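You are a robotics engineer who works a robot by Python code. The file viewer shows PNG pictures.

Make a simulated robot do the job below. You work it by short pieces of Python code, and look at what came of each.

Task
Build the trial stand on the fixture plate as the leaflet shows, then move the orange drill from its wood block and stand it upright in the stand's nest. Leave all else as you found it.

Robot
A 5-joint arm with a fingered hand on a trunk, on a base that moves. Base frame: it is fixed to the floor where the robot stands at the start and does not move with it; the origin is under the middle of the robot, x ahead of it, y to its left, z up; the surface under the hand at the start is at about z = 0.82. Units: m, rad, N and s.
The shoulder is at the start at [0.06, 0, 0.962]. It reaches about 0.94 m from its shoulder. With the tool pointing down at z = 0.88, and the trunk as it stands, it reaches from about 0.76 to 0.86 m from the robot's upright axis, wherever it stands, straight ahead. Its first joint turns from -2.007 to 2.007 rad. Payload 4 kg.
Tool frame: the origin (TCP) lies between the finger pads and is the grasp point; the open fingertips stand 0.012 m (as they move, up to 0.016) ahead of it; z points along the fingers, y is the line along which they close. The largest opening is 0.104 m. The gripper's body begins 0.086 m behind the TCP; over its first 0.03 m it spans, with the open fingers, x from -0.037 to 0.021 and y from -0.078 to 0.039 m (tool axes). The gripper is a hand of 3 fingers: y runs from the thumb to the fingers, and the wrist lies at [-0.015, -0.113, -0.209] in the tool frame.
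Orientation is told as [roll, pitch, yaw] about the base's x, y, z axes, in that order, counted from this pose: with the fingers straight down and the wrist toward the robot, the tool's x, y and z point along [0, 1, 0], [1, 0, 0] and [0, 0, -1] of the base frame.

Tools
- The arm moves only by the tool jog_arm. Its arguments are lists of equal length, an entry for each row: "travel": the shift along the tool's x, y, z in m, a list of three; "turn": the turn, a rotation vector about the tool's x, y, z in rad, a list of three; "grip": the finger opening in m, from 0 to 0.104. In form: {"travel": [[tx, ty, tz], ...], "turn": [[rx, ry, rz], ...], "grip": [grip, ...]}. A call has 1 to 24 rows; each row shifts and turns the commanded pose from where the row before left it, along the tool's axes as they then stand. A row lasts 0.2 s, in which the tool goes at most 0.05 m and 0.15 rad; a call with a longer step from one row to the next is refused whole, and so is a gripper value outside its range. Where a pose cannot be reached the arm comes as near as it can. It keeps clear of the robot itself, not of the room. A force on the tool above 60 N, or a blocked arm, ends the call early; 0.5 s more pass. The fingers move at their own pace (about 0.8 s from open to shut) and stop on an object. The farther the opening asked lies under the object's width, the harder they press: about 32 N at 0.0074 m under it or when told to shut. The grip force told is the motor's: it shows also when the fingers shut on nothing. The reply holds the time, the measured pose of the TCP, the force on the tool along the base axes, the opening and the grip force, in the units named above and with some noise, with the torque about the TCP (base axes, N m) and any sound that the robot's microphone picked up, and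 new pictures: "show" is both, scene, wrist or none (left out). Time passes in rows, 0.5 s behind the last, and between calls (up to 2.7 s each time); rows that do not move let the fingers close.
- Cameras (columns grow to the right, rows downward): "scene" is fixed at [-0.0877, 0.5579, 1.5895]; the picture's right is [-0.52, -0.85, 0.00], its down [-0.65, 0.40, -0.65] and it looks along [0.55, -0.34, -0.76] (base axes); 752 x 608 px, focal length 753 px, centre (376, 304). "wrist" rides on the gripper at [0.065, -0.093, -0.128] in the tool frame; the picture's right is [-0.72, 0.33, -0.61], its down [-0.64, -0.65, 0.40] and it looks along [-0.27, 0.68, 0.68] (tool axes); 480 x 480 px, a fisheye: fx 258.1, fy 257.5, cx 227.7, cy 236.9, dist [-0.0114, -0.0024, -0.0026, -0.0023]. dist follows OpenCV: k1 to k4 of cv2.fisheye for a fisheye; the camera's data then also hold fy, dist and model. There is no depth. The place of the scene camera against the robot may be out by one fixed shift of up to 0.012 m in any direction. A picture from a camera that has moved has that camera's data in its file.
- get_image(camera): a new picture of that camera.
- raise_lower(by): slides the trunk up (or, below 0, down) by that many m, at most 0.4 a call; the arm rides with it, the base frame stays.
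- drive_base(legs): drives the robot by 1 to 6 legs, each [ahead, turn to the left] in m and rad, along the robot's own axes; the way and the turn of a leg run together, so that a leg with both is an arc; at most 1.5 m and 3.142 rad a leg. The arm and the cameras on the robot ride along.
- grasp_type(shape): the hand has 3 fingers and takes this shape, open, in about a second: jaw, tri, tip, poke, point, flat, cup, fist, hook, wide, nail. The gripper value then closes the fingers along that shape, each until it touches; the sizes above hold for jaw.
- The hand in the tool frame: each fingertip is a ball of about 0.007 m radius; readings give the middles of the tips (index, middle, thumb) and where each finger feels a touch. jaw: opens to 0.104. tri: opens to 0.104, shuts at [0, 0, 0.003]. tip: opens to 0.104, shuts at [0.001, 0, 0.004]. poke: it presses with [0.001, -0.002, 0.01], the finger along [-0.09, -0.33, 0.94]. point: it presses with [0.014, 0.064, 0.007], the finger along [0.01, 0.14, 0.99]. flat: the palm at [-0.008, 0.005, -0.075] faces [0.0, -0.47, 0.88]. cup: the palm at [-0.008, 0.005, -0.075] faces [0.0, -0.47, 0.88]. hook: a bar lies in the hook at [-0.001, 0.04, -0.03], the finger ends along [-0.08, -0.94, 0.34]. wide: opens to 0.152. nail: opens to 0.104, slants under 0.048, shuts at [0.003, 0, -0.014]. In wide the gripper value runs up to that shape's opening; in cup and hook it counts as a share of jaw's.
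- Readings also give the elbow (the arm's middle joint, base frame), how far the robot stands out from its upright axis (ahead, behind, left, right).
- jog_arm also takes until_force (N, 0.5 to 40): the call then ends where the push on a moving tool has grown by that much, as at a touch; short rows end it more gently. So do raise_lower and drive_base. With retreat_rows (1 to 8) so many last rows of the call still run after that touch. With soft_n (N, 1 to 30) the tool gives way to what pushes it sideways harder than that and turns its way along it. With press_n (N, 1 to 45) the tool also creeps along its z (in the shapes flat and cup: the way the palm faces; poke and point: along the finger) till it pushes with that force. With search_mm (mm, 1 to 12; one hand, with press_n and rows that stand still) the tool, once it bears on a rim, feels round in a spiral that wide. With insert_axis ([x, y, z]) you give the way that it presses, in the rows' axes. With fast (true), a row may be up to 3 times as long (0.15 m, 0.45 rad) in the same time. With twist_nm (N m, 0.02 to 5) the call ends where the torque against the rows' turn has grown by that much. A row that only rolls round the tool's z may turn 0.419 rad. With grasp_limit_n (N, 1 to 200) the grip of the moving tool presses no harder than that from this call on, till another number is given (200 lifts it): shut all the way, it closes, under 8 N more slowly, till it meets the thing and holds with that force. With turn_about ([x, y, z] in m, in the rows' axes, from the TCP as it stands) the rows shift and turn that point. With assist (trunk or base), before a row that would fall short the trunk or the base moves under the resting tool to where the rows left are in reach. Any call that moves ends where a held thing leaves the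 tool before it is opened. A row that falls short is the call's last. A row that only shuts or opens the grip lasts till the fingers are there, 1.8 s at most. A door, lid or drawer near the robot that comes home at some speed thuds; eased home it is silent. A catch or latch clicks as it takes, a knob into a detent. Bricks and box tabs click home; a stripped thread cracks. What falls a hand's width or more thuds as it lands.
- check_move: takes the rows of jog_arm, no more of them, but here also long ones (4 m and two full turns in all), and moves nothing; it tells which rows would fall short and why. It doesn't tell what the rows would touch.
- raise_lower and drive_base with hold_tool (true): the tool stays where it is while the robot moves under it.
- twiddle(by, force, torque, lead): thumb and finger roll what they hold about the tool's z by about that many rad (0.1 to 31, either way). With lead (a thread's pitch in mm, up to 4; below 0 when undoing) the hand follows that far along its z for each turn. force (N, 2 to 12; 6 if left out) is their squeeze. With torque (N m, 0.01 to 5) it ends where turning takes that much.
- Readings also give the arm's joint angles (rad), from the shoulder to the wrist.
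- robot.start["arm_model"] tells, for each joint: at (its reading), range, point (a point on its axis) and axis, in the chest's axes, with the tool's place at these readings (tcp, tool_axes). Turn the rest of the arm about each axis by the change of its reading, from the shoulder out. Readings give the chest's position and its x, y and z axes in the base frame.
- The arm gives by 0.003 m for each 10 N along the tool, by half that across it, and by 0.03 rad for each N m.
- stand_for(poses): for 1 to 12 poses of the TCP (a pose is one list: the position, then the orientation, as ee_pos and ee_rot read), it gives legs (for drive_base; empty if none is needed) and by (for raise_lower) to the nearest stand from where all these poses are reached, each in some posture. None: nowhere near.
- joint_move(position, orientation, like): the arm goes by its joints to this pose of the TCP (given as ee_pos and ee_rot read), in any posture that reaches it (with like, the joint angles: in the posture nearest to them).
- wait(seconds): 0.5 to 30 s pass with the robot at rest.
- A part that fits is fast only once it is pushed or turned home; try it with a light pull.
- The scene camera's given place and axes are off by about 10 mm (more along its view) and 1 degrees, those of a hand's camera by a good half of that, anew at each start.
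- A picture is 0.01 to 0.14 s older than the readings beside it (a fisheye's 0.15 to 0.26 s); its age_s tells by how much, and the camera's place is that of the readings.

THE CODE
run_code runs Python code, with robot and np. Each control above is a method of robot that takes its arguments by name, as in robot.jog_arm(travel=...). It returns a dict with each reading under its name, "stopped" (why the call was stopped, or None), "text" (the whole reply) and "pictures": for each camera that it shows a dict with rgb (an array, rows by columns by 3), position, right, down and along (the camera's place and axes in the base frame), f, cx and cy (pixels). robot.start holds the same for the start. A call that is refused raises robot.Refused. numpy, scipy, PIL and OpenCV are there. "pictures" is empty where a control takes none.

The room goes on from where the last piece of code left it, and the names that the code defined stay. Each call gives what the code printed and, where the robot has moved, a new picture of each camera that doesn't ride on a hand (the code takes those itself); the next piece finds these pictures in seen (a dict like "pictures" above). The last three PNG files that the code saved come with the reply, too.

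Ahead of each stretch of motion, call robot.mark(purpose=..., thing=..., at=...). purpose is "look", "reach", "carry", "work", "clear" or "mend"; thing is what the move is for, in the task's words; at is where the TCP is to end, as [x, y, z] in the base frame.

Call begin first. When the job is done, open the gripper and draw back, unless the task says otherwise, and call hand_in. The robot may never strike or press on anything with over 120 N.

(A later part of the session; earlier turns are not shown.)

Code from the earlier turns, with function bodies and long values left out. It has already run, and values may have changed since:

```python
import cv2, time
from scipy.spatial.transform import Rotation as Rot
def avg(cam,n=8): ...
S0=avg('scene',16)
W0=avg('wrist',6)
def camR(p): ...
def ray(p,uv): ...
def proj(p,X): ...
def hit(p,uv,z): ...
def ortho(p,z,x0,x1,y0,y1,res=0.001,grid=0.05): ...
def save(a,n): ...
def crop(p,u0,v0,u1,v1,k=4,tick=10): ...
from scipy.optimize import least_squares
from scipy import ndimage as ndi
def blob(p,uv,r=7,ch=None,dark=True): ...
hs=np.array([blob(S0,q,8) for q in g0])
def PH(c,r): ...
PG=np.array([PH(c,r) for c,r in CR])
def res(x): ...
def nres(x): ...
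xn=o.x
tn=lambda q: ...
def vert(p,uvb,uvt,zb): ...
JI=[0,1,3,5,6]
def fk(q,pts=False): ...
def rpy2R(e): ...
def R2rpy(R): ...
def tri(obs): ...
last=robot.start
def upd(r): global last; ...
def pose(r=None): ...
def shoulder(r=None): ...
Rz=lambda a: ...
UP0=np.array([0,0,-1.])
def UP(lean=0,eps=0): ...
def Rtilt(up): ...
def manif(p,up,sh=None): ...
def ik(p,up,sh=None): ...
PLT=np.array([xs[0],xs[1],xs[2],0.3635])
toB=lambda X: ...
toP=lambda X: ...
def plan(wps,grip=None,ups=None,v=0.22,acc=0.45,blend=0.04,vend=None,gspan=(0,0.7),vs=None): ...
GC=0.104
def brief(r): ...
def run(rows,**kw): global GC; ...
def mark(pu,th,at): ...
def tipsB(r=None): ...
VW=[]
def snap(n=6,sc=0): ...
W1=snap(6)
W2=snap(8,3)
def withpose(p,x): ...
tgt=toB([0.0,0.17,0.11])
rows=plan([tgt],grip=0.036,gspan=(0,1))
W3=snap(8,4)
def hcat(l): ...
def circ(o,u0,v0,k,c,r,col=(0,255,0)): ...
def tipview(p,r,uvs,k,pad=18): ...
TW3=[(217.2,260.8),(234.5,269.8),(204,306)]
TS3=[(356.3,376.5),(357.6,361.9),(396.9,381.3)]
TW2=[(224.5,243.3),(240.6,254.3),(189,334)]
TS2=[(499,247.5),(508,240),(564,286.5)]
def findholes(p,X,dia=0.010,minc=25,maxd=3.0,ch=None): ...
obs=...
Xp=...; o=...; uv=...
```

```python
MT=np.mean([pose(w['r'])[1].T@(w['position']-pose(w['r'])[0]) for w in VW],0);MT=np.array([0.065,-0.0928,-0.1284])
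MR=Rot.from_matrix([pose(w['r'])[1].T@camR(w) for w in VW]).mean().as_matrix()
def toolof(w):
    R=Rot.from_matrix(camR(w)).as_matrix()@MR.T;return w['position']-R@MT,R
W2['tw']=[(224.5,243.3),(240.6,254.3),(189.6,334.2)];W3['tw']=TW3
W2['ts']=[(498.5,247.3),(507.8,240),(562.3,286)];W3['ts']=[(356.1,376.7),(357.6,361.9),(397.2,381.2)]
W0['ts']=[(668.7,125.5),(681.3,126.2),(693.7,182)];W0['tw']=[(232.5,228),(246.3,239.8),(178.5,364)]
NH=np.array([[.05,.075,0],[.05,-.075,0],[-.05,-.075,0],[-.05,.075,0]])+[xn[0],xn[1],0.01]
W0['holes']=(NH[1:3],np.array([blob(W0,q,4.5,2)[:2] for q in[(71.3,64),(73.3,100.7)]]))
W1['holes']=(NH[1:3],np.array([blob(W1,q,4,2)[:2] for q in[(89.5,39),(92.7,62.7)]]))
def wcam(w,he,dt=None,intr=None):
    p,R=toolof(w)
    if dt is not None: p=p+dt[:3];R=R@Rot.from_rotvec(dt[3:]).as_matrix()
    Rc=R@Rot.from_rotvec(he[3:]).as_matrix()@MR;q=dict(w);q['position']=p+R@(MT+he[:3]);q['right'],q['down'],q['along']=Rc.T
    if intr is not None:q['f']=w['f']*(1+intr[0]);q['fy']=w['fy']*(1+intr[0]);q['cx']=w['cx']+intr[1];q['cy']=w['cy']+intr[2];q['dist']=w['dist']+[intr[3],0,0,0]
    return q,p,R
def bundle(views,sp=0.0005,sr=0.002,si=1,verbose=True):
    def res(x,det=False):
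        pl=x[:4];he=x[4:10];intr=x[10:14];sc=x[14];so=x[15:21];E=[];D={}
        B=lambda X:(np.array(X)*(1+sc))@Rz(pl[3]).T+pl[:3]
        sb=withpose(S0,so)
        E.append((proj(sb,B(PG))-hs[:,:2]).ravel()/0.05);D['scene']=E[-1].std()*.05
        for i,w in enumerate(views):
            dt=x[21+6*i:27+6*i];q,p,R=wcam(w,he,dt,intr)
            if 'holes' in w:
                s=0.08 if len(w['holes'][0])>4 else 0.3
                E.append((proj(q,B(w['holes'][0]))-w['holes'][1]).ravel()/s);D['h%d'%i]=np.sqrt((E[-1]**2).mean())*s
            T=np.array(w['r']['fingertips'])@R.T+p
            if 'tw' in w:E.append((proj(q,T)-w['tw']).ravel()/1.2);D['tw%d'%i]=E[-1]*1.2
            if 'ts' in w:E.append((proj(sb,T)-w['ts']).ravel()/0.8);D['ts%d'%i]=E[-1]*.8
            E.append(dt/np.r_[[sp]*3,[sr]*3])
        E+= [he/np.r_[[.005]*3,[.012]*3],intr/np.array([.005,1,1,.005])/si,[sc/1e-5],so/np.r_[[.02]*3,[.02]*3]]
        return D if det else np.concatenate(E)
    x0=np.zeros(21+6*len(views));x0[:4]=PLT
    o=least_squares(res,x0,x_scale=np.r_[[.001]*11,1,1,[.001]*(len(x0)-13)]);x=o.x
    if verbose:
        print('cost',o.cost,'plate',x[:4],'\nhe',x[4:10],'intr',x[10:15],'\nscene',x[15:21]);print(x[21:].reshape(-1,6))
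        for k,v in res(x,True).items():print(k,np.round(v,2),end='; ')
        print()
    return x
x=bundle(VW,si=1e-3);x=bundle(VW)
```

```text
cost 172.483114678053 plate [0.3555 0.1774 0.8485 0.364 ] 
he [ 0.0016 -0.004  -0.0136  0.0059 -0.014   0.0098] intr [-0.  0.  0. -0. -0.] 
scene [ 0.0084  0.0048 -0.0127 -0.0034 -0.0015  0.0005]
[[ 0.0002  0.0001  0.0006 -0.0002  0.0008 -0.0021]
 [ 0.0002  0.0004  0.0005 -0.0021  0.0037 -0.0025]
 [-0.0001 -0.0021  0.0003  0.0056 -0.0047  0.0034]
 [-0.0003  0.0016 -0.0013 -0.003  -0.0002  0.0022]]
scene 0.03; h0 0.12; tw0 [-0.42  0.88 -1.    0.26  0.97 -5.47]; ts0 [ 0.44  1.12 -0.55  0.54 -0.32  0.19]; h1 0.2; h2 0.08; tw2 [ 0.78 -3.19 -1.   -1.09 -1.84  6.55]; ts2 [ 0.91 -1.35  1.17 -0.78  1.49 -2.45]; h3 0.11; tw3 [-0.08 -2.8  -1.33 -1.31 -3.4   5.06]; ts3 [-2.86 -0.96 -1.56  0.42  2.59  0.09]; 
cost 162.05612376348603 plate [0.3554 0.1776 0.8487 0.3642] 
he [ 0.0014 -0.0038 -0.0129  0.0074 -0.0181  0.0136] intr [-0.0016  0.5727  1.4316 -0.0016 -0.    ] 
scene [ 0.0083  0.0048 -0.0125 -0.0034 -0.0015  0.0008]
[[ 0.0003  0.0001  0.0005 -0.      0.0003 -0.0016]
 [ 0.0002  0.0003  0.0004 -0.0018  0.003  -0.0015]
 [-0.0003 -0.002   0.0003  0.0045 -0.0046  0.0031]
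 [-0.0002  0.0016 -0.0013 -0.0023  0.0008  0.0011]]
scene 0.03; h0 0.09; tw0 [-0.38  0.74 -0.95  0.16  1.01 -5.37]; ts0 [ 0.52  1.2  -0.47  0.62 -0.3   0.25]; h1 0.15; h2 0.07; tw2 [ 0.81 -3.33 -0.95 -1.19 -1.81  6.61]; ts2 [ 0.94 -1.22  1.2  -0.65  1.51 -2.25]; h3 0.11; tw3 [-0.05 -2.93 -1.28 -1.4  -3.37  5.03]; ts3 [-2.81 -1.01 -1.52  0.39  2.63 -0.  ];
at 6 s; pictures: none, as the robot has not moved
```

```python
print(W0['r']['fingertips'],W2['r']['fingertips'],W3['r']['fingertips'])
sb=withpose(S0,x[15:21]);L1=[];L2=[]
for i in(0,2,3):
    w=VW[i];q,p,R=wcam(w,x[4:10],x[21+6*i:27+6*i],x[10:14]);T=np.array(w['r']['fingertips'])@R.T+p
    s=dict(sb);s['rgb']=w['S']['rgb']
    L1.append(tipview(q,w['r'],proj(q,T),5));L2.append(tipview(s,w['r'],proj(s,T),6,12))
    print(proj(q,T).ravel(),w['tw'],proj(s,T).ravel(),w['ts'])
save(hcat(L1),'c1.png');save(hcat(L2),'c2.png')
print(robot.check_move(travel=[[0,0,0]],turn=[[0,0,0]],grip=[0.036])['text'],tipsB())
```

```text
[[0.0055, 0.0582, 0.0029], [-0.0109, 0.0599, 0.0037], [-0.0004, -0.0589, 0.002]] [[0.0061, 0.0439, 0.004], [-0.011, 0.0438, 0.0043], [-0.0007, -0.0455, 0.0027]] [[0.0057, 0.0236, 0.0038], [-0.0106, 0.0258, 0.0036], [0.0002, -0.0226, 0.0022]]
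[232.1183 228.7364 245.3489 239.9569 179.5051 358.6347] [(232.5, 228), (246.3, 239.8), (178.5, 364)] [669.2177 126.7028 680.8319 126.8235 693.3978 182.2475] [(668.7, 125.5), (681.3, 126.2), (693.7, 182)]
[225.3123 239.968  239.6474 253.1124 187.7863 340.8092] [(224.5, 243.3), (240.6, 254.3), (189.6, 334.2)] [499.4374 246.0831 509.0024 239.3539 563.8086 283.7469] [(498.5, 247.3), (507.8, 240), (562.3, 286)]
[217.1492 257.8691 233.218  268.3989 200.6281 311.0304] [(217.2, 260.8), (234.5, 269.8), (204, 306)] [353.294  375.6925 356.0791 362.2903 399.8261 381.1977] [(356.1, 376.7), (357.6, 361.9), (397.2, 381.2)]
every row is in reach
fingertips at the last pose, as now bent (base frame): [[0.298, 0.354, 0.965], [0.31, 0.342, 0.965], [0.268, 0.318, 0.967]] [[0.2985 0.3533 0.9648]
 [0.3111 0.3427 0.965 ]
 [0.268  0.3181 0.9668]]
at 6 s; pictures: scene, c1.png, c2.png
```

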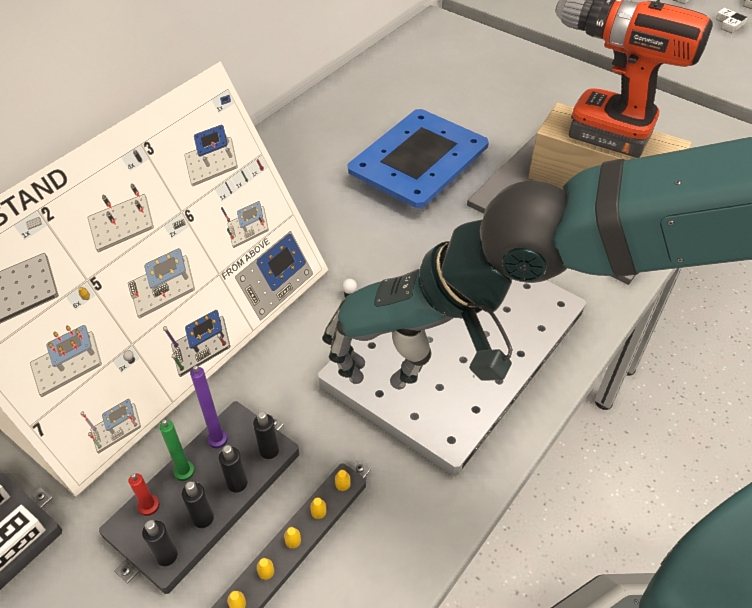

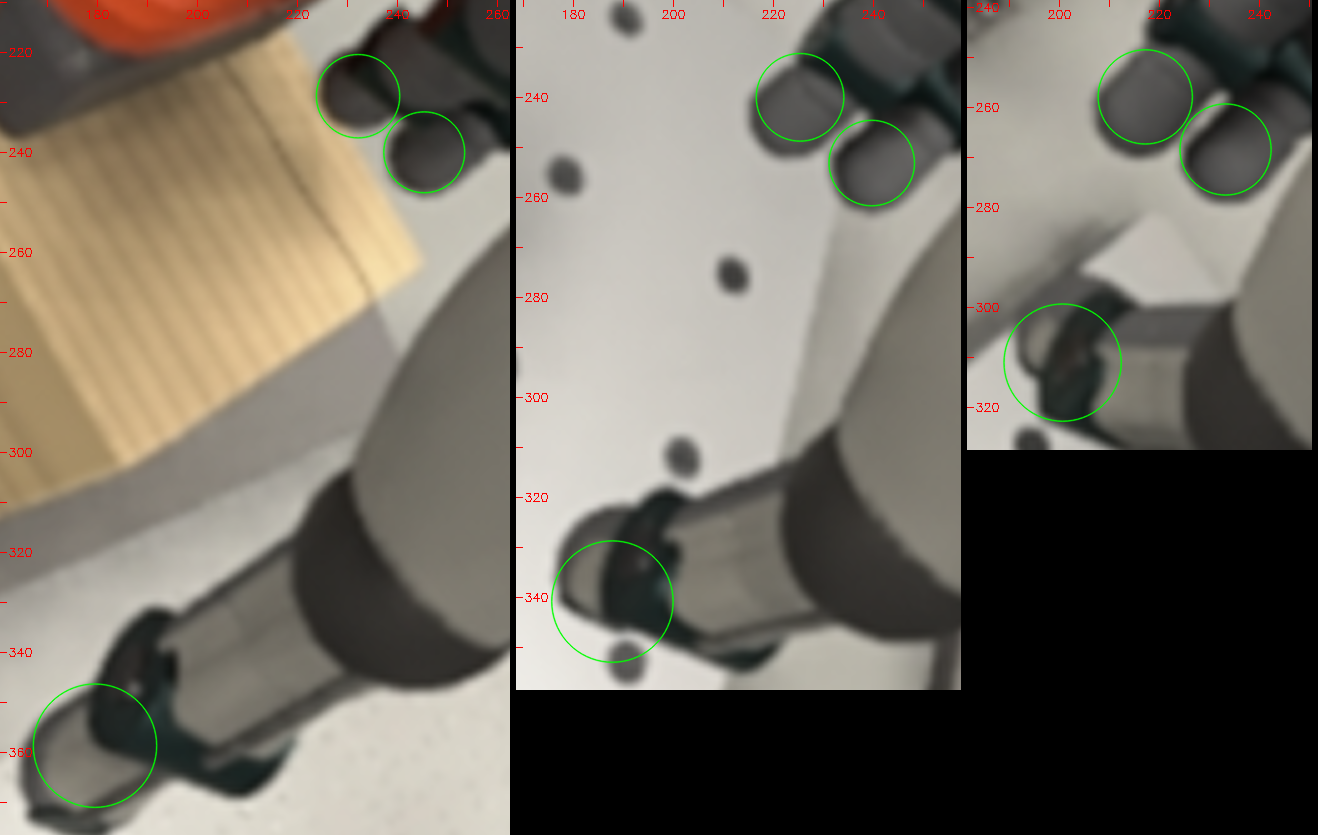

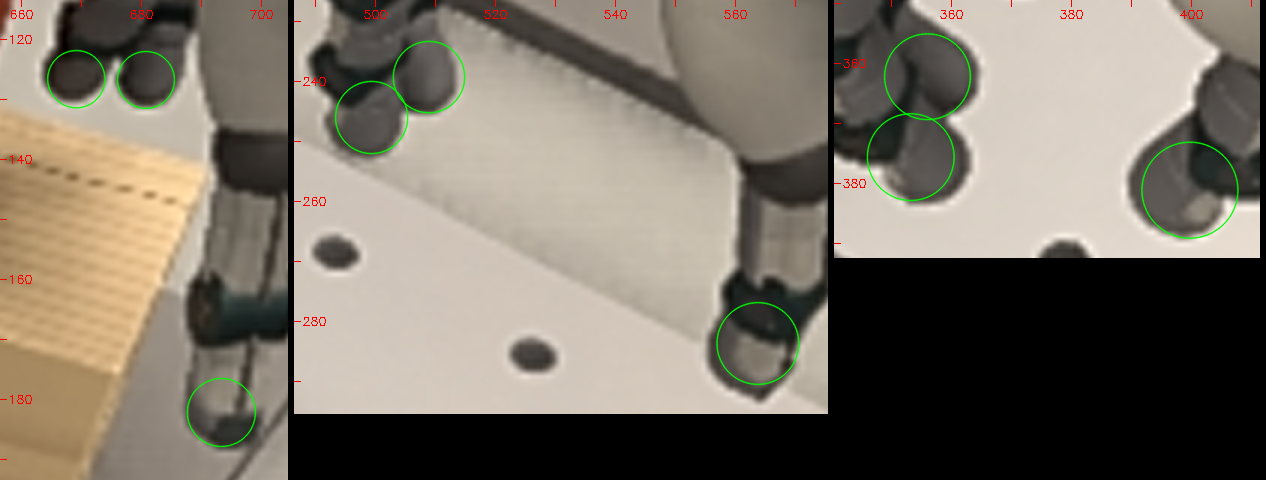

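```python
print(last['ee_pos'],last['ee_rot'],last['joint angles'],toolof(W3)[0],R2rpy(toolof(W3)[1]))
r=robot.wait(seconds=0.5);print(r['text'])
w=avg('wrist',4);print(toolof(w)[0],R2rpy(toolof(w)[1]))
uv=np.array([blob(w,v,6.5)[:2] for v in W3['holes'][1]]);print((uv-W3['holes'][1]).mean(0))
q=np.array(r['joint angles'])[JI];p,R=fk(q);C=np.array(r['chest axes']).T;print(C@p+r['chest position'],R2rpy(C@R))
```

```text
[0.2849, 0.3332, 0.9688] [0.001, 0.007, 0.738] [-0.74, -0.014, 0.0, 2.044, 0.0, 0.473, 0.0] [0.286  0.3336 0.9697] [-0.0003  0.0051  0.7363]
time_s: 6.2
ee_pos: [0.2844, 0.3336, 0.9687]
ee_rot: [0.003, 0.007, 0.738]
wrist_force: [-0.8, -0.3, 0.9]
mean force: [0.1, -0.14, 0.24]
ft_torque: [0.0, 0.0, 0.02]
gripper_width: 0.0354
grip_force: 0.0
shape: jaw
fingertips: [[0.0064, 0.0252, 0.0044], [-0.0106, 0.0258, 0.0036], [-0.0004, -0.0256, 0.0029]]
joint angles: [-0.74, -0.014, 0.0, 2.044, 0.0, 0.471, 0.002]
elbow: [-0.0383, 0.0263, 1.3001]
trunk travel left (down, up): [-0.475, 0.515]
robot x, y, heading: [-0.1191, -0.0015, -0.003]
stands out: [0.463, 0.286, 0.381, 0.326]
chest position: [-0.1206, 0.0002, 0.9619]
chest axes: [[1.0, -0.0027, 0.0], [0.0027, 1.0, -0.0001], [0.0, 0.0001, 1.0]]
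[0.2855 0.334  0.9696] [0.001  0.0046 0.7358]
[1.0658 1.4895]
[0.2842 0.3336 0.9684] [0.0011 0.0052 0.7356]
at 6 s; pictures: scene
```

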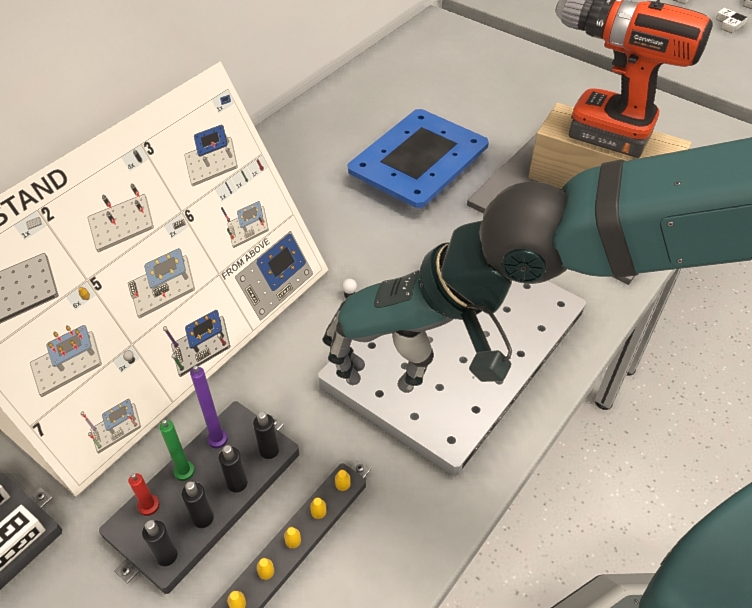

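```python
upd(r)
W4=snap(10,4)
W4['holes']=(W3['holes'][0],np.array([blob(W4,v+[1,1.5],6.5)[:2] for v in W3['holes'][1]]))
TW=[(218.6,257.8),(235.5,267.5),(201,312)];TS=[(353.2,375.5),(355,361),(402,382.5)]
save(hcat([tipview(W4,W4['r'],TW,8),tipview(W4['S'],W4['r'],TS,8,12)]),'c1.png')
```

```text
at 6 s; pictures: c1.png
```

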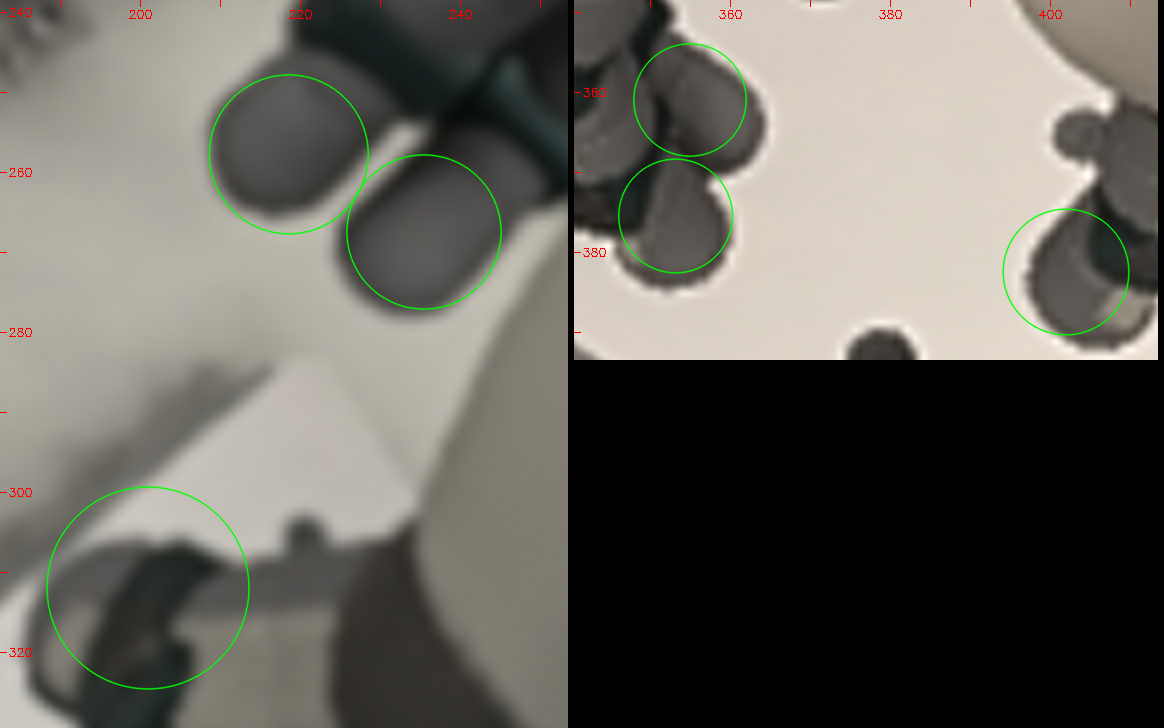

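```python
r=upd(robot.wait(seconds=1.0));print(r['ee_pos'],r['ee_rot'],r['fingertips'],r['gripper_width'])
W5=snap(10,4);print(toolof(W5)[0],R2rpy(toolof(W5)[1]))
W5['holes']=(W3['holes'][0],np.array([blob(W5,v+[1,1.5],6.5)[:2] for v in W3['holes'][1]]));print((W5['holes'][1]-W4['holes'][1]).mean(0))
save(hcat([tipview(W5,W5['r'],TW,8),tipview(W5['S'],W5['r'],TS,8,12)]),'c1.png')
```

```text
[0.2845, 0.3336, 0.9687] [0.003, 0.007, 0.738] [[0.0064, 0.0252, 0.0044], [-0.0106, 0.0258, 0.0036], [-0.0004, -0.0256, 0.0029]] 0.0354
[0.2856 0.3339 0.9696] [0.001  0.0047 0.7357]
[0.0954 0.0226]
at 7 s; pictures: scene, c1.png
```

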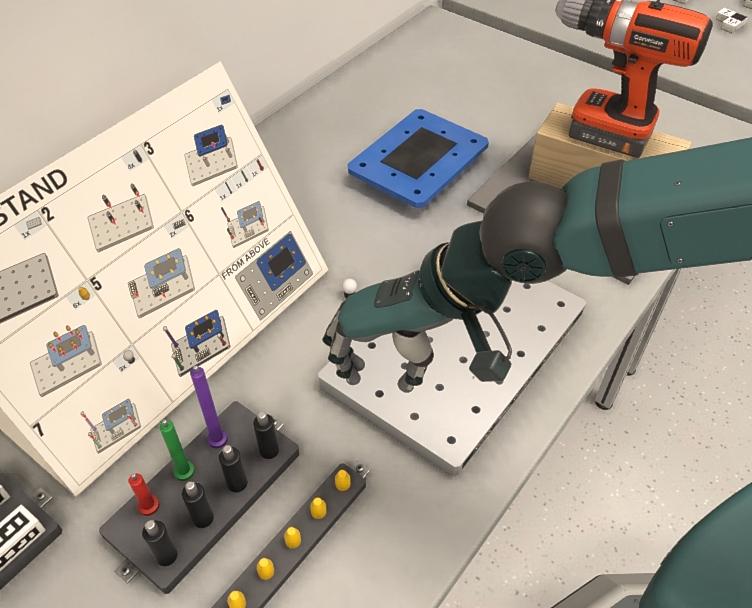

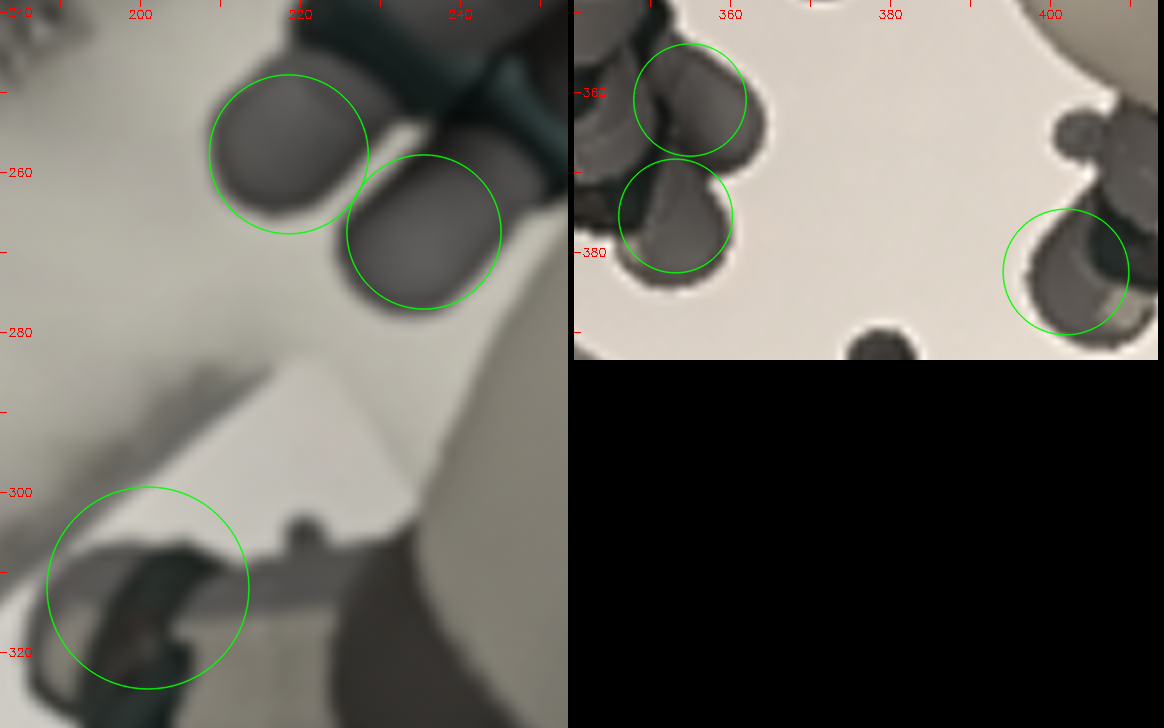

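```python
W5['tw']=[(217.2,256.8),(233.6,269.2),(198,318.2)];W5['ts']=[(353.2,377.6),(357.7,363.7),(404.8,384.4)]
x=bundle([W0,W5],si=1e-3)
sb=withpose(S0,x[15:21])
for i,w in enumerate([W0,W5]):
    q,p,R=wcam(w,x[4:10],x[21+6*i:27+6*i],x[10:14])
    for k in range(3):
        X,e=tri([(q,w['tw'][k]),(sb,w['ts'][k])]);print(i,k,R.T@(X-p),w['r']['fingertips'][k],e)
save(crop(W5['S'],310,280,440,400,8),'c1.png')
```

```text
cost 1007.9358397401772 plate [0.3594 0.1746 0.8461 0.3553] 
he [ 0.0015  0.001  -0.0078  0.0076 -0.0191  0.0113] intr [-0.  0. -0. -0. -0.] 
scene [ 0.0156  0.0058 -0.0154 -0.0036 -0.0017 -0.0082]
[[ 0.0002 -0.0002  0.0011 -0.0041  0.0061  0.0015]
 [-0.0002  0.0002 -0.0011  0.0041 -0.0066 -0.0006]]
scene 0.03; h0 0.27; tw0 [1.33 0.73 1.08 0.5  1.13 0.38]; ts0 [-0.2   0.06 -1.19 -0.5  -0.55 -0.46]; h1 0.59; tw1 [0.88 0.37 1.44 0.66 1.86 0.84]; ts1 [0.21 1.92 0.07 1.64 0.46 0.17]; 
0 0 [ 0.0082  0.0527 -0.0014] [0.0055, 0.0582, 0.0029] [0.0006, 0.0006]
0 1 [-0.0122  0.0617  0.0058] [-0.0109, 0.0599, 0.0037] [0.0013, 0.0013]
0 2 [-0.0008 -0.0589  0.0029] [-0.0004, -0.0589, 0.002] [0.0006, 0.0006]
1 0 [0.0062 0.0253 0.0037] [0.0064, 0.0252, 0.0044] [0.0013, 0.0013]
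1 1 [-0.0104  0.0258  0.003 ] [-0.0106, 0.0258, 0.0036] [0.0014, 0.0014]
1 2 [ 0.0005 -0.0255  0.0025] [-0.0004, -0.0256, 0.0029] [0.0007, 0.0007]
at 7 s; pictures: c1.png
```

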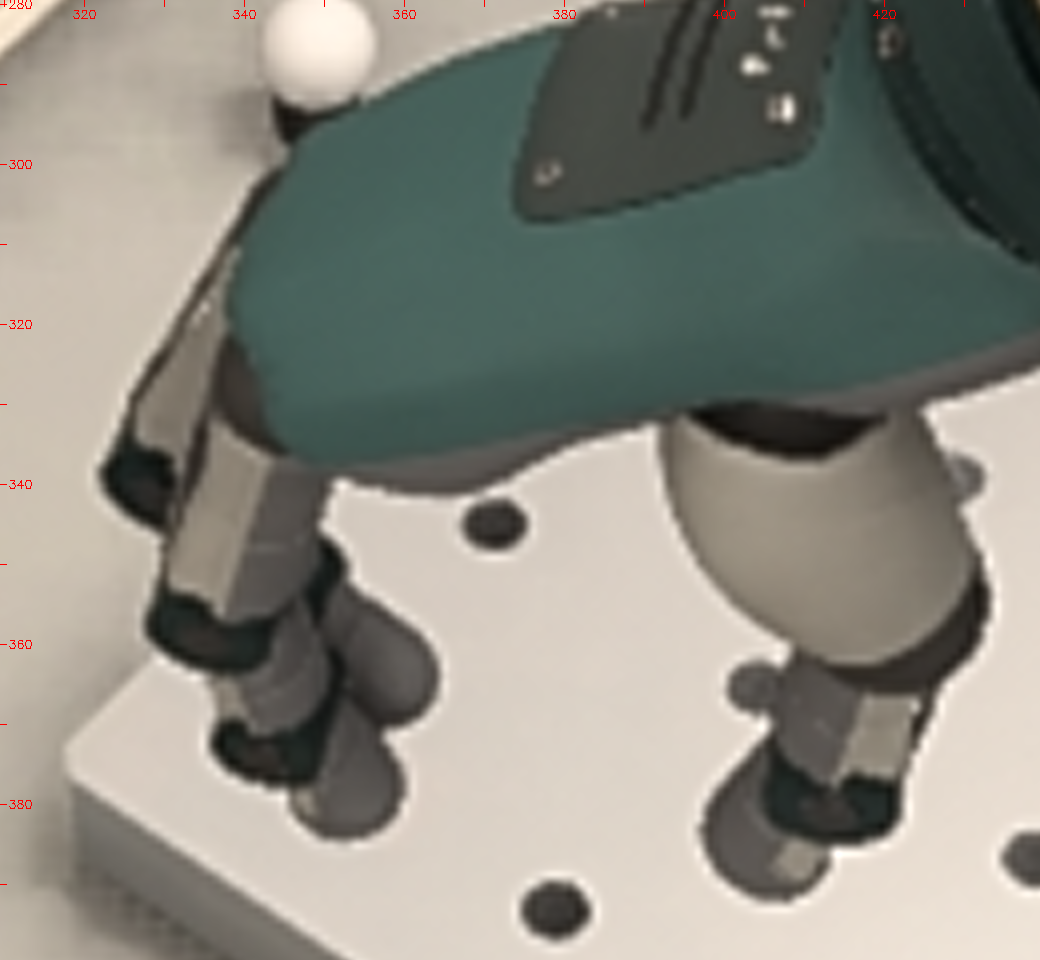

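```python
def pnp(p,X,uv,thr=0.35):
    keep=np.ones(len(X),bool)
    for it in range(4):
        o=least_squares(lambda x:(proj(withpose(p,x),X[keep])-uv[keep]).ravel(),np.zeros(6),loss='soft_l1',f_scale=0.15)
        e=np.linalg.norm(proj(withpose(p,o.x),X)-uv,axis=1);keep=e<max(thr,2.5*np.median(e))
    return withpose(p,o.x),keep,np.sqrt(np.mean(e[keep]**2))
q,keep,e=pnp(W5,toB(W5['holes'][0]),W5['holes'][1]);print(keep,e)
W5['holes']=(W5['holes'][0][keep],W5['holes'][1][keep])
x=bundle([W0,W5],si=1e-3,sp=0.0008)
sb=withpose(S0,x[15:21]);HE=x[4:10].copy();PLT=x[:4].copy()
for i,w in enumerate([W0,W5]):
    q,p,R=wcam(w,x[4:10],x[21+6*i:27+6*i],x[10:14])
    for k in range(3):
        X,e=tri([(q,w['tw'][k]),(sb,w['ts'][k])]);print(i,k,R.T@(X-p),w['r']['fingertips'][k],e)
# finger outline in tool frame (ray cut with plane x=const)
def cutx(cam,uv,xv):
    o=R.T@(cam['position']-p);d=R.T@ray(cam,uv)[0];return o+d*(xv-o[0])/d[0]
print('index PIP',cutx(sb,(328,358),0.012),'DIP',cutx(sb,(336,372.5),.009),'mid PIP',cutx(sb,(322,339),-0.012),'MCP',cutx(sb,(338,320),0.0))
print('thumb IP',cutx(sb,(422,381),0),'thumb MCP',cutx(sb,(433,355),0),'inner',cutx(sb,(392,335),0), 'palm',cutx(sb,(365,341),0.01))
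for nm,uv in [('PIPi',(235,222)),]:pass
qP=dict(q);qP['position']=toP(q['position'])
for k in('right','down','along'):qP[k]=Rz(PLT[3]).T@q[k]
print('table left edge',hit(qP,[(12,57),(100,49),(200,58)],-0.02))
print('marker tops',hit(qP,[(143,71.5),(153.5,71.8),(172.3,95.5),(160.3,96.5),(166,72.5),(176,73),(193,96),(182.3,96.8)],0.017))
print('marker bottoms',hit(qP,[(137.7,81),(154,105.3),(166,104.5),(177,104.3)],-0.008))
print('ball2',hit(qP,[(194.5,100)],-0.016),hit(qP,[(199,94)],-0.001))
print('yellow',hit(qP,[(54,125.5),(63,146.5),(74,171),(87,198),(103,228),(121.5,261.5)],0.016))
print('standoff tops',hit(qP,[(129.7,101.5),(146.5,127),(168,157),(190.5,194)],0.06))
```

```text
[ True  True False  True  True  True  True  True  True  True  True  True  True  True  True  True  True  True] 0.05687014470506124
cost 17.711534027413915 plate [0.3598 0.1745 0.8445 0.3573] 
he [-0.0001 -0.0003 -0.0091  0.0036 -0.0132  0.0106] intr [ 0. -0.  0.  0. -0.] 
scene [ 0.0153  0.0048 -0.0168 -0.0035 -0.0016 -0.0062]
[[ 0.0002 -0.      0.0001 -0.0006  0.0005  0.0006]
 [-0.0002  0.     -0.      0.0004 -0.0007 -0.0001]]
scene 0.03; h0 0.04; tw0 [-0.12  0.5  -0.33  0.18 -0.2  -1.15]; ts0 [ 0.46  0.33 -0.49 -0.28  0.18 -0.37]; h1 0.04; tw1 [-0.54 -0.15  0.03  0.06  0.48 -0.3 ]; ts1 [ 0.2   0.41  0.12  0.18  0.59 -1.1 ]; 
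0 0 [0.0057 0.0591 0.0031] [0.0055, 0.0582, 0.0029] [0.0002, 0.0002]
0 1 [-0.0133  0.064   0.0071] [-0.0109, 0.0599, 0.0037] [0.0003, 0.0003]
0 2 [-0.0004 -0.0595  0.002 ] [-0.0004, -0.0589, 0.002] [0.0004, 0.0004]
1 0 [0.0059 0.0255 0.0045] [0.0064, 0.0252, 0.0044] [0.0, 0.0]
1 1 [-0.0107  0.0259  0.0037] [-0.0106, 0.0258, 0.0036] [0.0001, 0.0001]
1 2 [-0.0012 -0.0248  0.0058] [-0.0004, -0.0256, 0.0029] [0.0003, 0.0003]
index PIP [ 0.012   0.0478 -0.0274] DIP [ 0.009  0.042 -0.002] mid PIP [-0.012   0.0622 -0.0221] MCP [ 0.      0.0398 -0.0727]
thumb IP [ 0.     -0.0418 -0.0079] thumb MCP [ 0.     -0.0501 -0.0523] inner [ 0.     -0.0113 -0.0682] palm [ 0.01    0.0113 -0.0639]
table left edge [[-0.0406  0.6866 -0.02  ]
 [ 0.1657  0.6888 -0.02  ]
 [ 0.5168  0.7015 -0.02  ]]
marker tops [[0.1936 0.5442 0.017 ]
 [0.2203 0.545  0.017 ]
 [0.2236 0.4702 0.017 ]
 [0.1922 0.4675 0.017 ]
 [0.2542 0.5455 0.017 ]
 [0.2841 0.547  0.017 ]
 [0.2811 0.4701 0.017 ]
 [0.2479 0.4667 0.017 ]]
marker bottoms [[ 0.1946  0.5443 -0.008 ]
 [ 0.194   0.4699 -0.008 ]
 [ 0.2245  0.4707 -0.008 ]
 [ 0.2541  0.4704 -0.008 ]]
ball2 [[ 0.3301  0.4922 -0.016 ]] [[ 0.3369  0.4976 -0.001 ]]
yellow [[-0.0134  0.4319  0.016 ]
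 [-0.0127  0.3938  0.016 ]
 [-0.0125  0.3547  0.016 ]
 [-0.0125  0.3162  0.016 ]
 [-0.0123  0.2769  0.016 ]
 [-0.0132  0.2359  0.016 ]]
standoff tops [[0.0785 0.4131 0.06  ]
 [0.0796 0.3644 0.06  ]
 [0.083  0.3144 0.06  ]
 [0.0812 0.2609 0.06  ]]
at 7 s; pictures: none, as the robot has not moved
```

```python
def inP(c):
    q=dict(c);q['position']=toP(c['position'])
    for k in('right','down','along'):q[k]=Rz(PLT[3]).T@c[k]
    return q
SC=inP(sb);WC5=inP(q)
def scam(n=3):
    s=avg('scene',n);c=dict(SC);c['rgb']=s['rgb'];c['rgbf']=s['rgbf'];return c
def ring(c,ax,r,n=48):
    ax=np.array(ax,float);ax/=np.linalg.norm(ax);e1=np.cross(ax,[1,0.1,0]);e1/=np.linalg.norm(e1);e2=np.cross(ax,e1);t=np.linspace(0,2*np.pi,n)
    return np.array(c)+r*(np.outer(np.cos(t),e1)+np.outer(np.sin(t),e2))
def cyl(base,ax,prof):
    ax=np.array(ax,float);ax/=np.linalg.norm(ax);return [ring(np.array(base)+h*ax,ax,r) for h,r in prof]
def show(cam,curves,k=6,pad=10,box=None,col=(0,255,0),gain=1):
    U=[proj(cam,c) for c in curves]
    if box is None:
        A=np.vstack(U);box=(*np.floor(A.min(0)-pad),*np.ceil(A.max(0)+pad))
    im=cam['rgb'] if gain==1 else (255*(cam['rgb']/255.)**(1/gain)).astype(np.uint8)
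    o=crop(im,*box,k)
    for u in U:
        pts=((u-np.array(box[:2])+.5)*k-.5)
        cv2.polylines(o,[np.round(pts*16).astype(np.int32)],False,col,1,cv2.LINE_AA,4)
    return o
SO=[(0,.011),(.055,.011),(.055,.0045),(.069,.004)]
cs=[]
for y in(.405,.355,.305,.255):cs+=cyl([.0795,y,-.004],[0,0,1],SO)
for y,h in((.38,.057),(.33,.092),(.28,.127)):cs+=cyl([.1325,y,-.004],[0,0,1],[(0.003,.011),(h,.007),(h+.008,.0025)])
for i in range(6):cs+=cyl([-.012,.237+.04*i,-.004],[0,0,1],[(0,.008),(.024,.004)])
save(show(WC5,cs,5,gain=1.5),'c1.png');save(show(SC,cs[:25],5,gain=1.5),'c2.png')
```

```text
at 7 s; pictures: c1.png, c2.png
```

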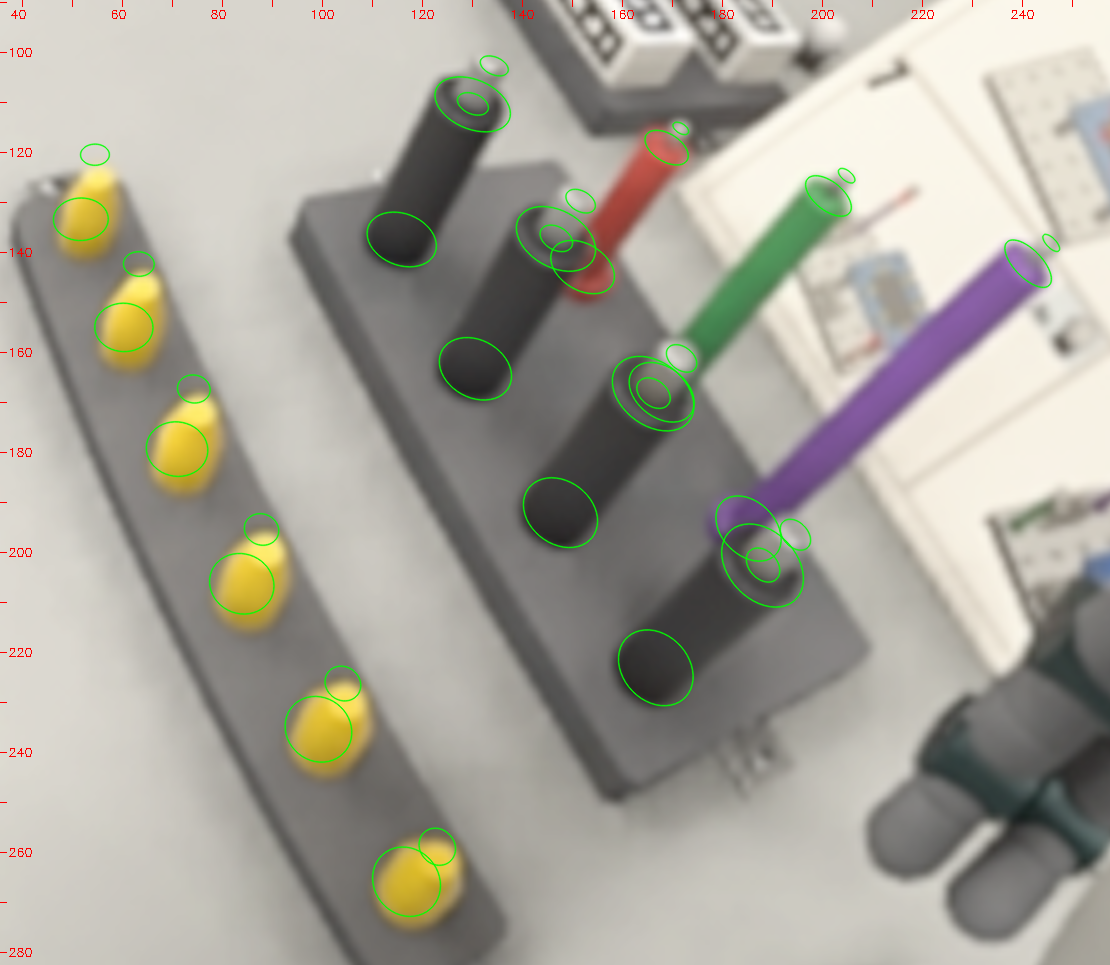

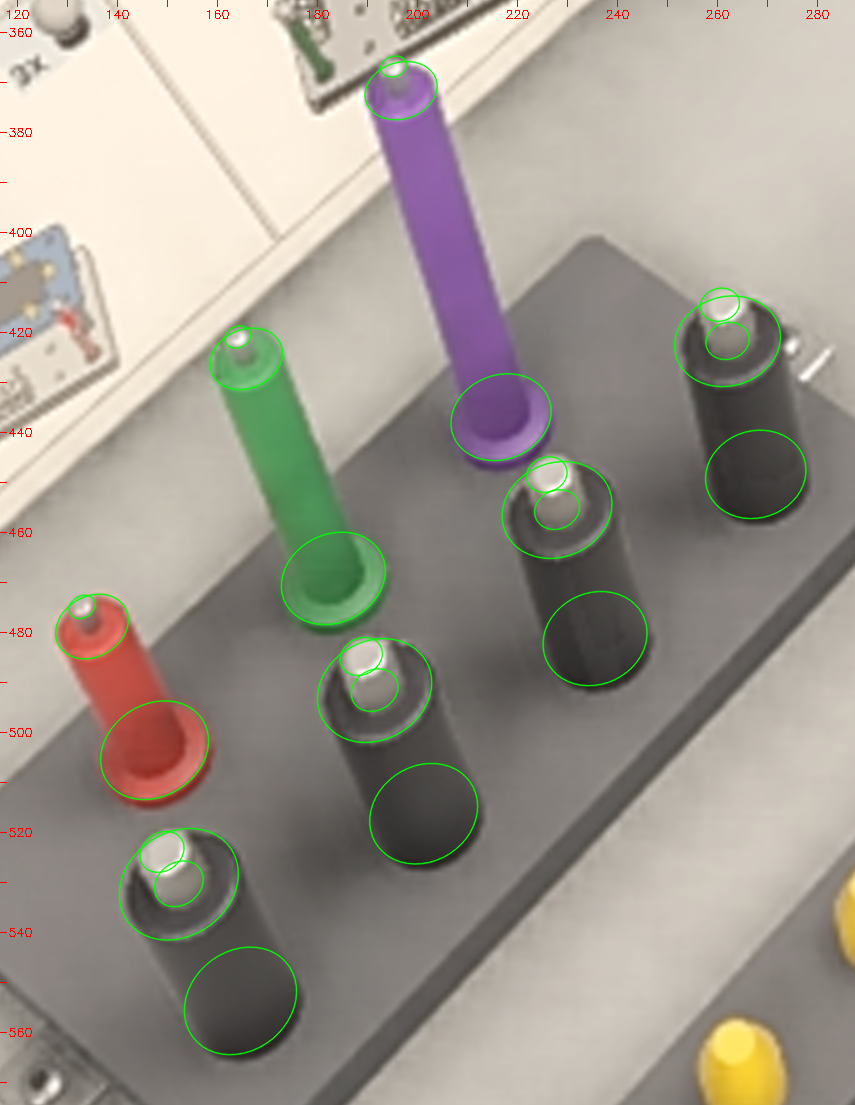

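```python
def frame(t):
    return Rot.from_rotvec([-t[1],t[0],0]).as_matrix()
def silh(cam,base,t,prof,step=0.002):
    F=frame(t);c=F.T@(cam['position']-base);cand=[];ang=np.linspace(0,2*np.pi,64,endpoint=False)
    loc=lambda h,r,a:np.stack([r*np.cos(a),r*np.sin(a),h+0*a],-1)
    rings=[proj(cam,loc(h,r,ang)@F.T+base) for h,r in prof]
    A=np.vstack(rings);o=np.floor(A.min(0))-6;K=6;sz=((A.max(0)-o+6)*K).astype(int);M=np.zeros((sz[1],sz[0]),np.uint8)
    a0=np.arctan2(c[1],c[0]);rho=np.hypot(c[0],c[1])
    for i in range(len(prof)-1):
        (h0,r0),(h1,r1)=prof[i],prof[i+1];n=max(1,int(abs(h1-h0)/0.01))
        for j in range(n):
            P=np.vstack([proj(cam,loc(h0+(h1-h0)*f,r0+(r1-r0)*f,ang)@F.T+base) for f in(j/n,(j+1)/n)])
            cv2.fillConvexPoly(M,cv2.convexHull(np.round((P-o)*K).astype(np.int32)),1)
        if abs(h1-h0)>1e-4:
            rc=r0+(r1-r0)*(c[2]-h0)/(h1-h0)
            if abs(rc)<rho:
                for f in np.linspace(0,1,int(abs(h1-h0)/step)+3)[1:-1]:
                    for sg in(1,-1):cand.append((i,f,a0+sg*np.arccos(rc/rho)))
    for i in range(len(prof)):
        for a in np.linspace(0,2*np.pi,max(10,int(prof[i][1]*6.28/step)),endpoint=False):cand.append((min(i,len(prof)-2),0. if i<len(prof)-1 else 1.,a))
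    cand=np.array(cand);U=proj(cam,cpts(cand,base,t,prof))
    sd=ndi.gaussian_filter(ndi.distance_transform_edt(M)-ndi.distance_transform_edt(1-M),2.0)
    q=(U-o)*K;smp=lambda a:ndi.map_coordinates(a,[q[:,1],q[:,0]],order=1)
    gy,gx=np.gradient(sd);N=-np.stack([smp(gx),smp(gy)],1);nn=np.linalg.norm(N,axis=1);k=(abs(smp(sd))<1.3)&(nn>.7)
    return cand[k],U[k],N[k]/nn[k,None]
def cpts(cand,base,t,prof):
    pr=np.array(prof);i=cand[:,0].astype(int);f=cand[:,1:2];hr=pr[i]*(1-f)+pr[i+1]*f
    return np.stack([hr[:,1]*np.cos(cand[:,2]),hr[:,1]*np.sin(cand[:,2]),hr[:,0]],1)@frame(t).T+base
def edges(cam,U,N,rng=2.5,minc=6):
    if '_g' not in cam: cam['_g']=ndi.gaussian_filter(255*(cam['rgbf']/255.)**0.8,(0.6,0.6,0))
    s=np.arange(-rng-.5,rng+.51,0.25);Q=U[:,None]+s[None,:,None]*N[:,None]
    V=np.stack([cv2.remap(cam['_g'][...,c].astype(np.float32),Q[...,0].astype(np.float32),Q[...,1].astype(np.float32),cv2.INTER_CUBIC) for c in range(3)],-1)
    G=np.linalg.norm(V[:,4:]-V[:,:-4],axis=2);ss=s[2:-2];j=np.argmax(G*np.exp(-(ss/(1.5*rng))**2),1);ok=(j>0)&(j<len(ss)-1);j=np.clip(j,1,len(ss)-2);I=np.arange(len(j))
    a,b,c=G[I,j-1],G[I,j],G[I,j+1];d=ss[j]+0.25*np.clip(0.5*(a-c)/np.minimum(a-2*b+c,-1e-6),-1,1)
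    ok&=(b>minc)&(U>3).all(1)&(U[:,0]<cam['rgb'].shape[1]-3)&(U[:,1]<cam['rgb'].shape[0]-3)
    return U+d[:,None]*N,ok,np.clip(b/30,0.2,1)
def fitax(cams,base,prof,t=(0,0),st=0.05,sp=0.004,rngs=(3,2,1.5,1.2),pp=None,p0=(),masks=None,verbose=True):
    x=np.r_[base,t,np.zeros(len(cams)),p0];x0=x.copy();nc=len(cams);PF=(lambda x:prof) if pp is None else (lambda x:pp(*x[5+nc:]))
    for rng in rngs:
        D=[]
        for ci,cam in enumerate(cams):
            cand,U,N=silh(cam,x[:3],x[3:5],PF(x));E,ok,wt=edges(cam,U,N,rng)
            if masks is not None and masks[ci] is not None: ok&=masks[ci](U,cpts(cand,x[:3],x[3:5],PF(x)))
            D.append((cand[ok],E[ok],N[ok],wt[ok]))
        def res(x):
            R=[(((proj(cam,cpts(d[0],x[:3],x[3:5],PF(x)))-d[1])*d[2]).sum(1)+x[5+i])*d[3]/0.3 for i,(cam,d) in enumerate(zip(cams,D)) if len(d[0])]
            return np.concatenate(R+[(x[:3]-x0[:3])/sp,(x[3:5]-x0[3:5])/st,x[5:5+nc]/0.1,(x[5+nc:]-x0[5+nc:])/0.003])
        o=least_squares(res,x,loss='cauchy',x_scale=np.r_[[.001]*3,.02,.02,[1]*nc,[.001]*len(p0)]);x=o.x
    sd=np.sqrt(np.diag(np.linalg.pinv(o.jac.T@o.jac)))
    if verbose:print('fit',x[:3],'tilt',x[3:5].round(3),'bias',x[5:5+nc].round(2),x[5+nc:],'n',[len(d[0]) for d in D],'med px %.2f'%(np.median(abs(o.fun))*.3),'sd',sd[:5])
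    return dict(base=x[:3],t=x[3:5],prof=PF(x),D=D,p=x[5+nc:])
def showfit(cams,f,k=6,pad=14,gain=1.4,extra=None):
    L=[]
    for ci,cam in enumerate(cams):
        cand,U,N=silh(cam,f['base'],f['t'],f['prof'],0.001);A=U
        if extra is not None:A=np.vstack([U]+[proj(cam,e) for e in extra])
        box=(*np.floor(A.min(0)-pad),*np.ceil(A.max(0)+pad))
        o=show(cam,extra or [],k,box=box,gain=gain,col=(0,255,255))
        for u in U:
            c=(u-np.array(box[:2])+.5)*k-.5;cv2.circle(o,(int(round(c[0])),int(round(c[1]))),1,(0,255,0),-1)
        L.append(o)
    return hcat(L)
SC['rgbf']=S0['rgbf']
sop=lambda r,h,h2:[(0,r),(h,r),(h+1e-5,.0045),(h2-.001,.0045),(h2,.0036)]
FS=[fitax([SC,WC5],[.0797,y,-.005],None,pp=sop,p0=(.011,.055,.067),st=0.003) for y in(.405,.355,.305,.255)]
pop=lambda r,h,h2:[(0,.011),(.003,.011),(.00301,r),(h,r),(h+1e-5,.0025),(h2,.0025)]
FP=[fitax([SC,WC5],[.1327,y,-.005],None,pp=pop,p0=(.007,h,h+.007),st=0.003) for y,h in((.38,.057),(.33,.092),(.28,.127))]
yp=lambda r,h,h2,r2:[(0,r),(h,r),(h2,r2)]
FY=[fitax([SC,WC5],[-.011,.236+.04*i,-.008],None,pp=yp,p0=(.008,.012,.024,.004),st=0.003) for i in range(4)]
save(hcat([showfit([SC,WC5],FS[3]),showfit([SC,WC5],FY[0],8,6)]),'c1.png')
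```

```text
fit [ 0.0774  0.4048 -0.0051] tilt [0.01  0.003] bias [0.58 0.28] [0.0096 0.0578 0.0703] n [78, 101] med px 0.14 sd [0.0002 0.0001 0.0003 0.0045 0.0033]
fit [ 0.0778  0.355  -0.0059] tilt [0.    0.003] bias [ 0.03 -0.34] [0.0105 0.0588 0.0667] n [92, 99] med px 0.14 sd [0.0001 0.0001 0.0003 0.0026 0.0026]
fit [ 0.0779  0.3052 -0.006 ] tilt [0.001 0.001] bias [ 0.02 -0.27] [0.0104 0.059  0.0736] n [95, 106] med px 0.16 sd [0.0001 0.0001 0.0003 0.0026 0.0019]
fit [ 0.0778  0.2554 -0.0059] tilt [-0.005  0.   ] bias [-0.01 -0.27] [0.0104 0.0594 0.0733] n [97, 108] med px 0.17 sd [0.0002 0.0001 0.0003 0.0045 0.0019]
fit [ 0.1332  0.3798 -0.0034] tilt [-0.018  0.004] bias [-0.36 -0.26] [0.007  0.0578 0.0658] n [87, 94] med px 0.17 sd [0.0002 0.0001 0.0004 0.0058 0.0026]
fit [ 0.1326  0.3301 -0.0063] tilt [-0.    -0.002] bias [-0.09 -0.2 ] [0.0068 0.0935 0.0998] n [121, 132] med px 0.15 sd [0.0001 0.0001 0.0003 0.0022 0.0013]
fit [ 0.1326  0.2802 -0.0022] tilt [-0. -0.] bias [-0.32 -0.36] [0.007  0.1247 0.135 ] n [159, 163] med px 0.10 sd [0.0001 0.0001 0.0004 0.0017 0.0009]
fit [-0.01   0.235 -0.01 ] tilt [-0.001 -0.   ] bias [-0.02  0.01] [0.0081 0.0123 0.0231 0.0041] n [51, 53] med px 0.07 sd [0.0001 0.0001 0.0004 0.0034 0.0029]
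fit [-0.0102  0.275  -0.0098] tilt [-0.001  0.   ] bias [-0.03  0.03] [0.008  0.0121 0.023  0.0042] n [52, 51] med px 0.09 sd [0.0001 0.0001 0.0004 0.0034 0.0029]
fit [-0.0103  0.3151 -0.0093] tilt [-0. -0.] bias [ 0.04 -0.11] [0.008  0.0117 0.0229 0.0041] n [51, 48] med px 0.07 sd [0.0001 0.0001 0.0003 0.003  0.003 ]
fit [-0.0103  0.3551 -0.0092] tilt [-0.    -0.001] bias [ 0.03 -0.05] [0.008  0.0119 0.0221 0.0044] n [53, 50] med px 0.06 sd [0.0001 0.0001 0.0003 0.0029 0.0031]
at 7 s; pictures: c1.png
```

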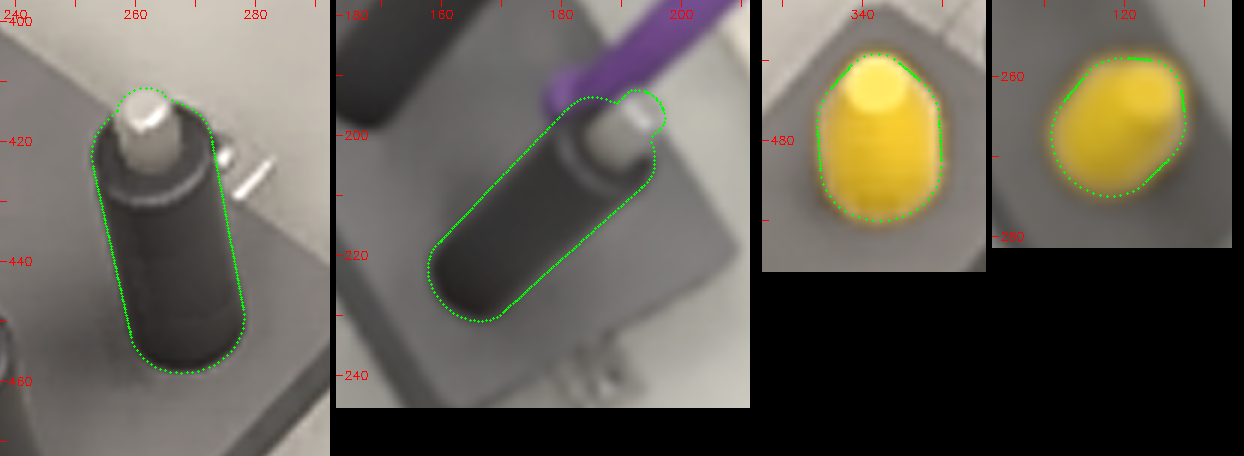

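```python
CMD=None
def sync(w=None):
    global CMD
    w=w or robot.get_image(camera='wrist')['pictures']['wrist'];CMD=toolof(w);return CMD
_pose=pose
def pose(r=None): return CMD if r is None else _pose(r)
def run(rows,**kw):
    global GC,CMD
    n=len(rows['grip']);p,R=CMD
    for i in range(0,n,24):
        r=upd(robot.jog_arm(**{k:v[i:i+24] for k,v in rows.items()},**kw));GC=rows['grip'][min(n,i+24)-1]
        if r['stopped']:break
    if r['stopped'] or any(k in kw for k in('press_n','soft_n','until_force')): sync()
    else:
        for a,b in zip(rows['travel'],rows['turn']):p=p+R@a;R=R@Rot.from_rotvec(b).as_matrix()
        CMD=(p,R)
    brief(r);return r
def brief(r):
    p,R=toolof(robot.get_image(camera='wrist')['pictures']['wrist'])
    print('t',r['time_s'],'P',toP(p),'up',(R.T@[0,0,1]).round(3),'F',(np.array(r['wrist_force'])@Rz(PLT[3])).round(1),'w',r['gripper_width'],r['grip_force'],'stop',r['stopped'])
    known=('time_s','ee_pos','ee_rot','wrist_force','ft_torque','gripper_width','grip_force','shape','fingertips:','joint angles','elbow','trunk travel','robot x','stands out','chest ','joints allow')
    for l in r['text'].split('\n'):
        if l.strip() and not l.startswith(known): print('   |',l)
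def look(n=6,sc=3,wait=0.5,resync=True):
    global W,S,TP,TR
    if wait: upd(robot.wait(seconds=wait))
    w=avg('wrist',n);w['r']=last
    if resync: sync(w)
    q,p,R=wcam(w,HE);W=inP(q);TP=toP(p);TR=Rz(PLT[3]).T@R;W['TP']=TP;W['TR']=TR;W['raw']=w
    if sc:S=scam(sc);W['S']=S
    VW.append(W);return W
def tcp_for(X,off,up):
    """TCP (base frame) that puts the tool point off at plate point X"""
    Xb=toB(X);p=Xb.copy()
    for i in range(4):p=Xb-manif(p,up)@np.array(off)
    return p
def cat(*rs): return {k:sum([r[k] for r in rs],[]) for k in rs[0]}
def still(n,g): return dict(travel=[[0,0,0]]*n,turn=[[0,0,0]]*n,grip=[g]*n)
sync()
GO=np.array([-0.002,0.0015,0.004])
g=tcp_for([.0778,.405,.032],GO,UP0)
mark('reach','black standoff',g)
rows=plan([toB([0.035,0.345,0.125]),g+[0,0,0.068]],blend=0.05)
print(robot.check_move(**rows)['text'].split('\n')[0]);run(rows)
look(8)
f=fitax([W],[.0778,.405,-.006],sop(.0105,.0595,.0733),st=0.002,sp=0.003)
print('in tool',TR.T@(np.array([.0778,.405,.032])-TP),TR.T@(f['base']+[0,0,.038]-TP))
save(crop(W,0,0,480,480,2,20),'w1.png');save(showfit([W,S],f),'c1.png')
```

```text
every row is in reach
t 9.3 P [0.0724 0.4059 0.1046] up [ 0.     0.001 -1.   ] F [-0.9  0.7 -0.7] w 0.0354 0.1 stop None
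fit [ 0.0772  0.4056 -0.0082] tilt [ 0.    -0.001] bias [-0.2] [] n [98] med px 0.17 sd [0.0013 0.0001 0.0024 0.002  0.0022]
in tool [-0.004   0.0035  0.0726] [-0.0032  0.0034  0.0748]
at 10 s; pictures: scene, w1.png, c1.png
```

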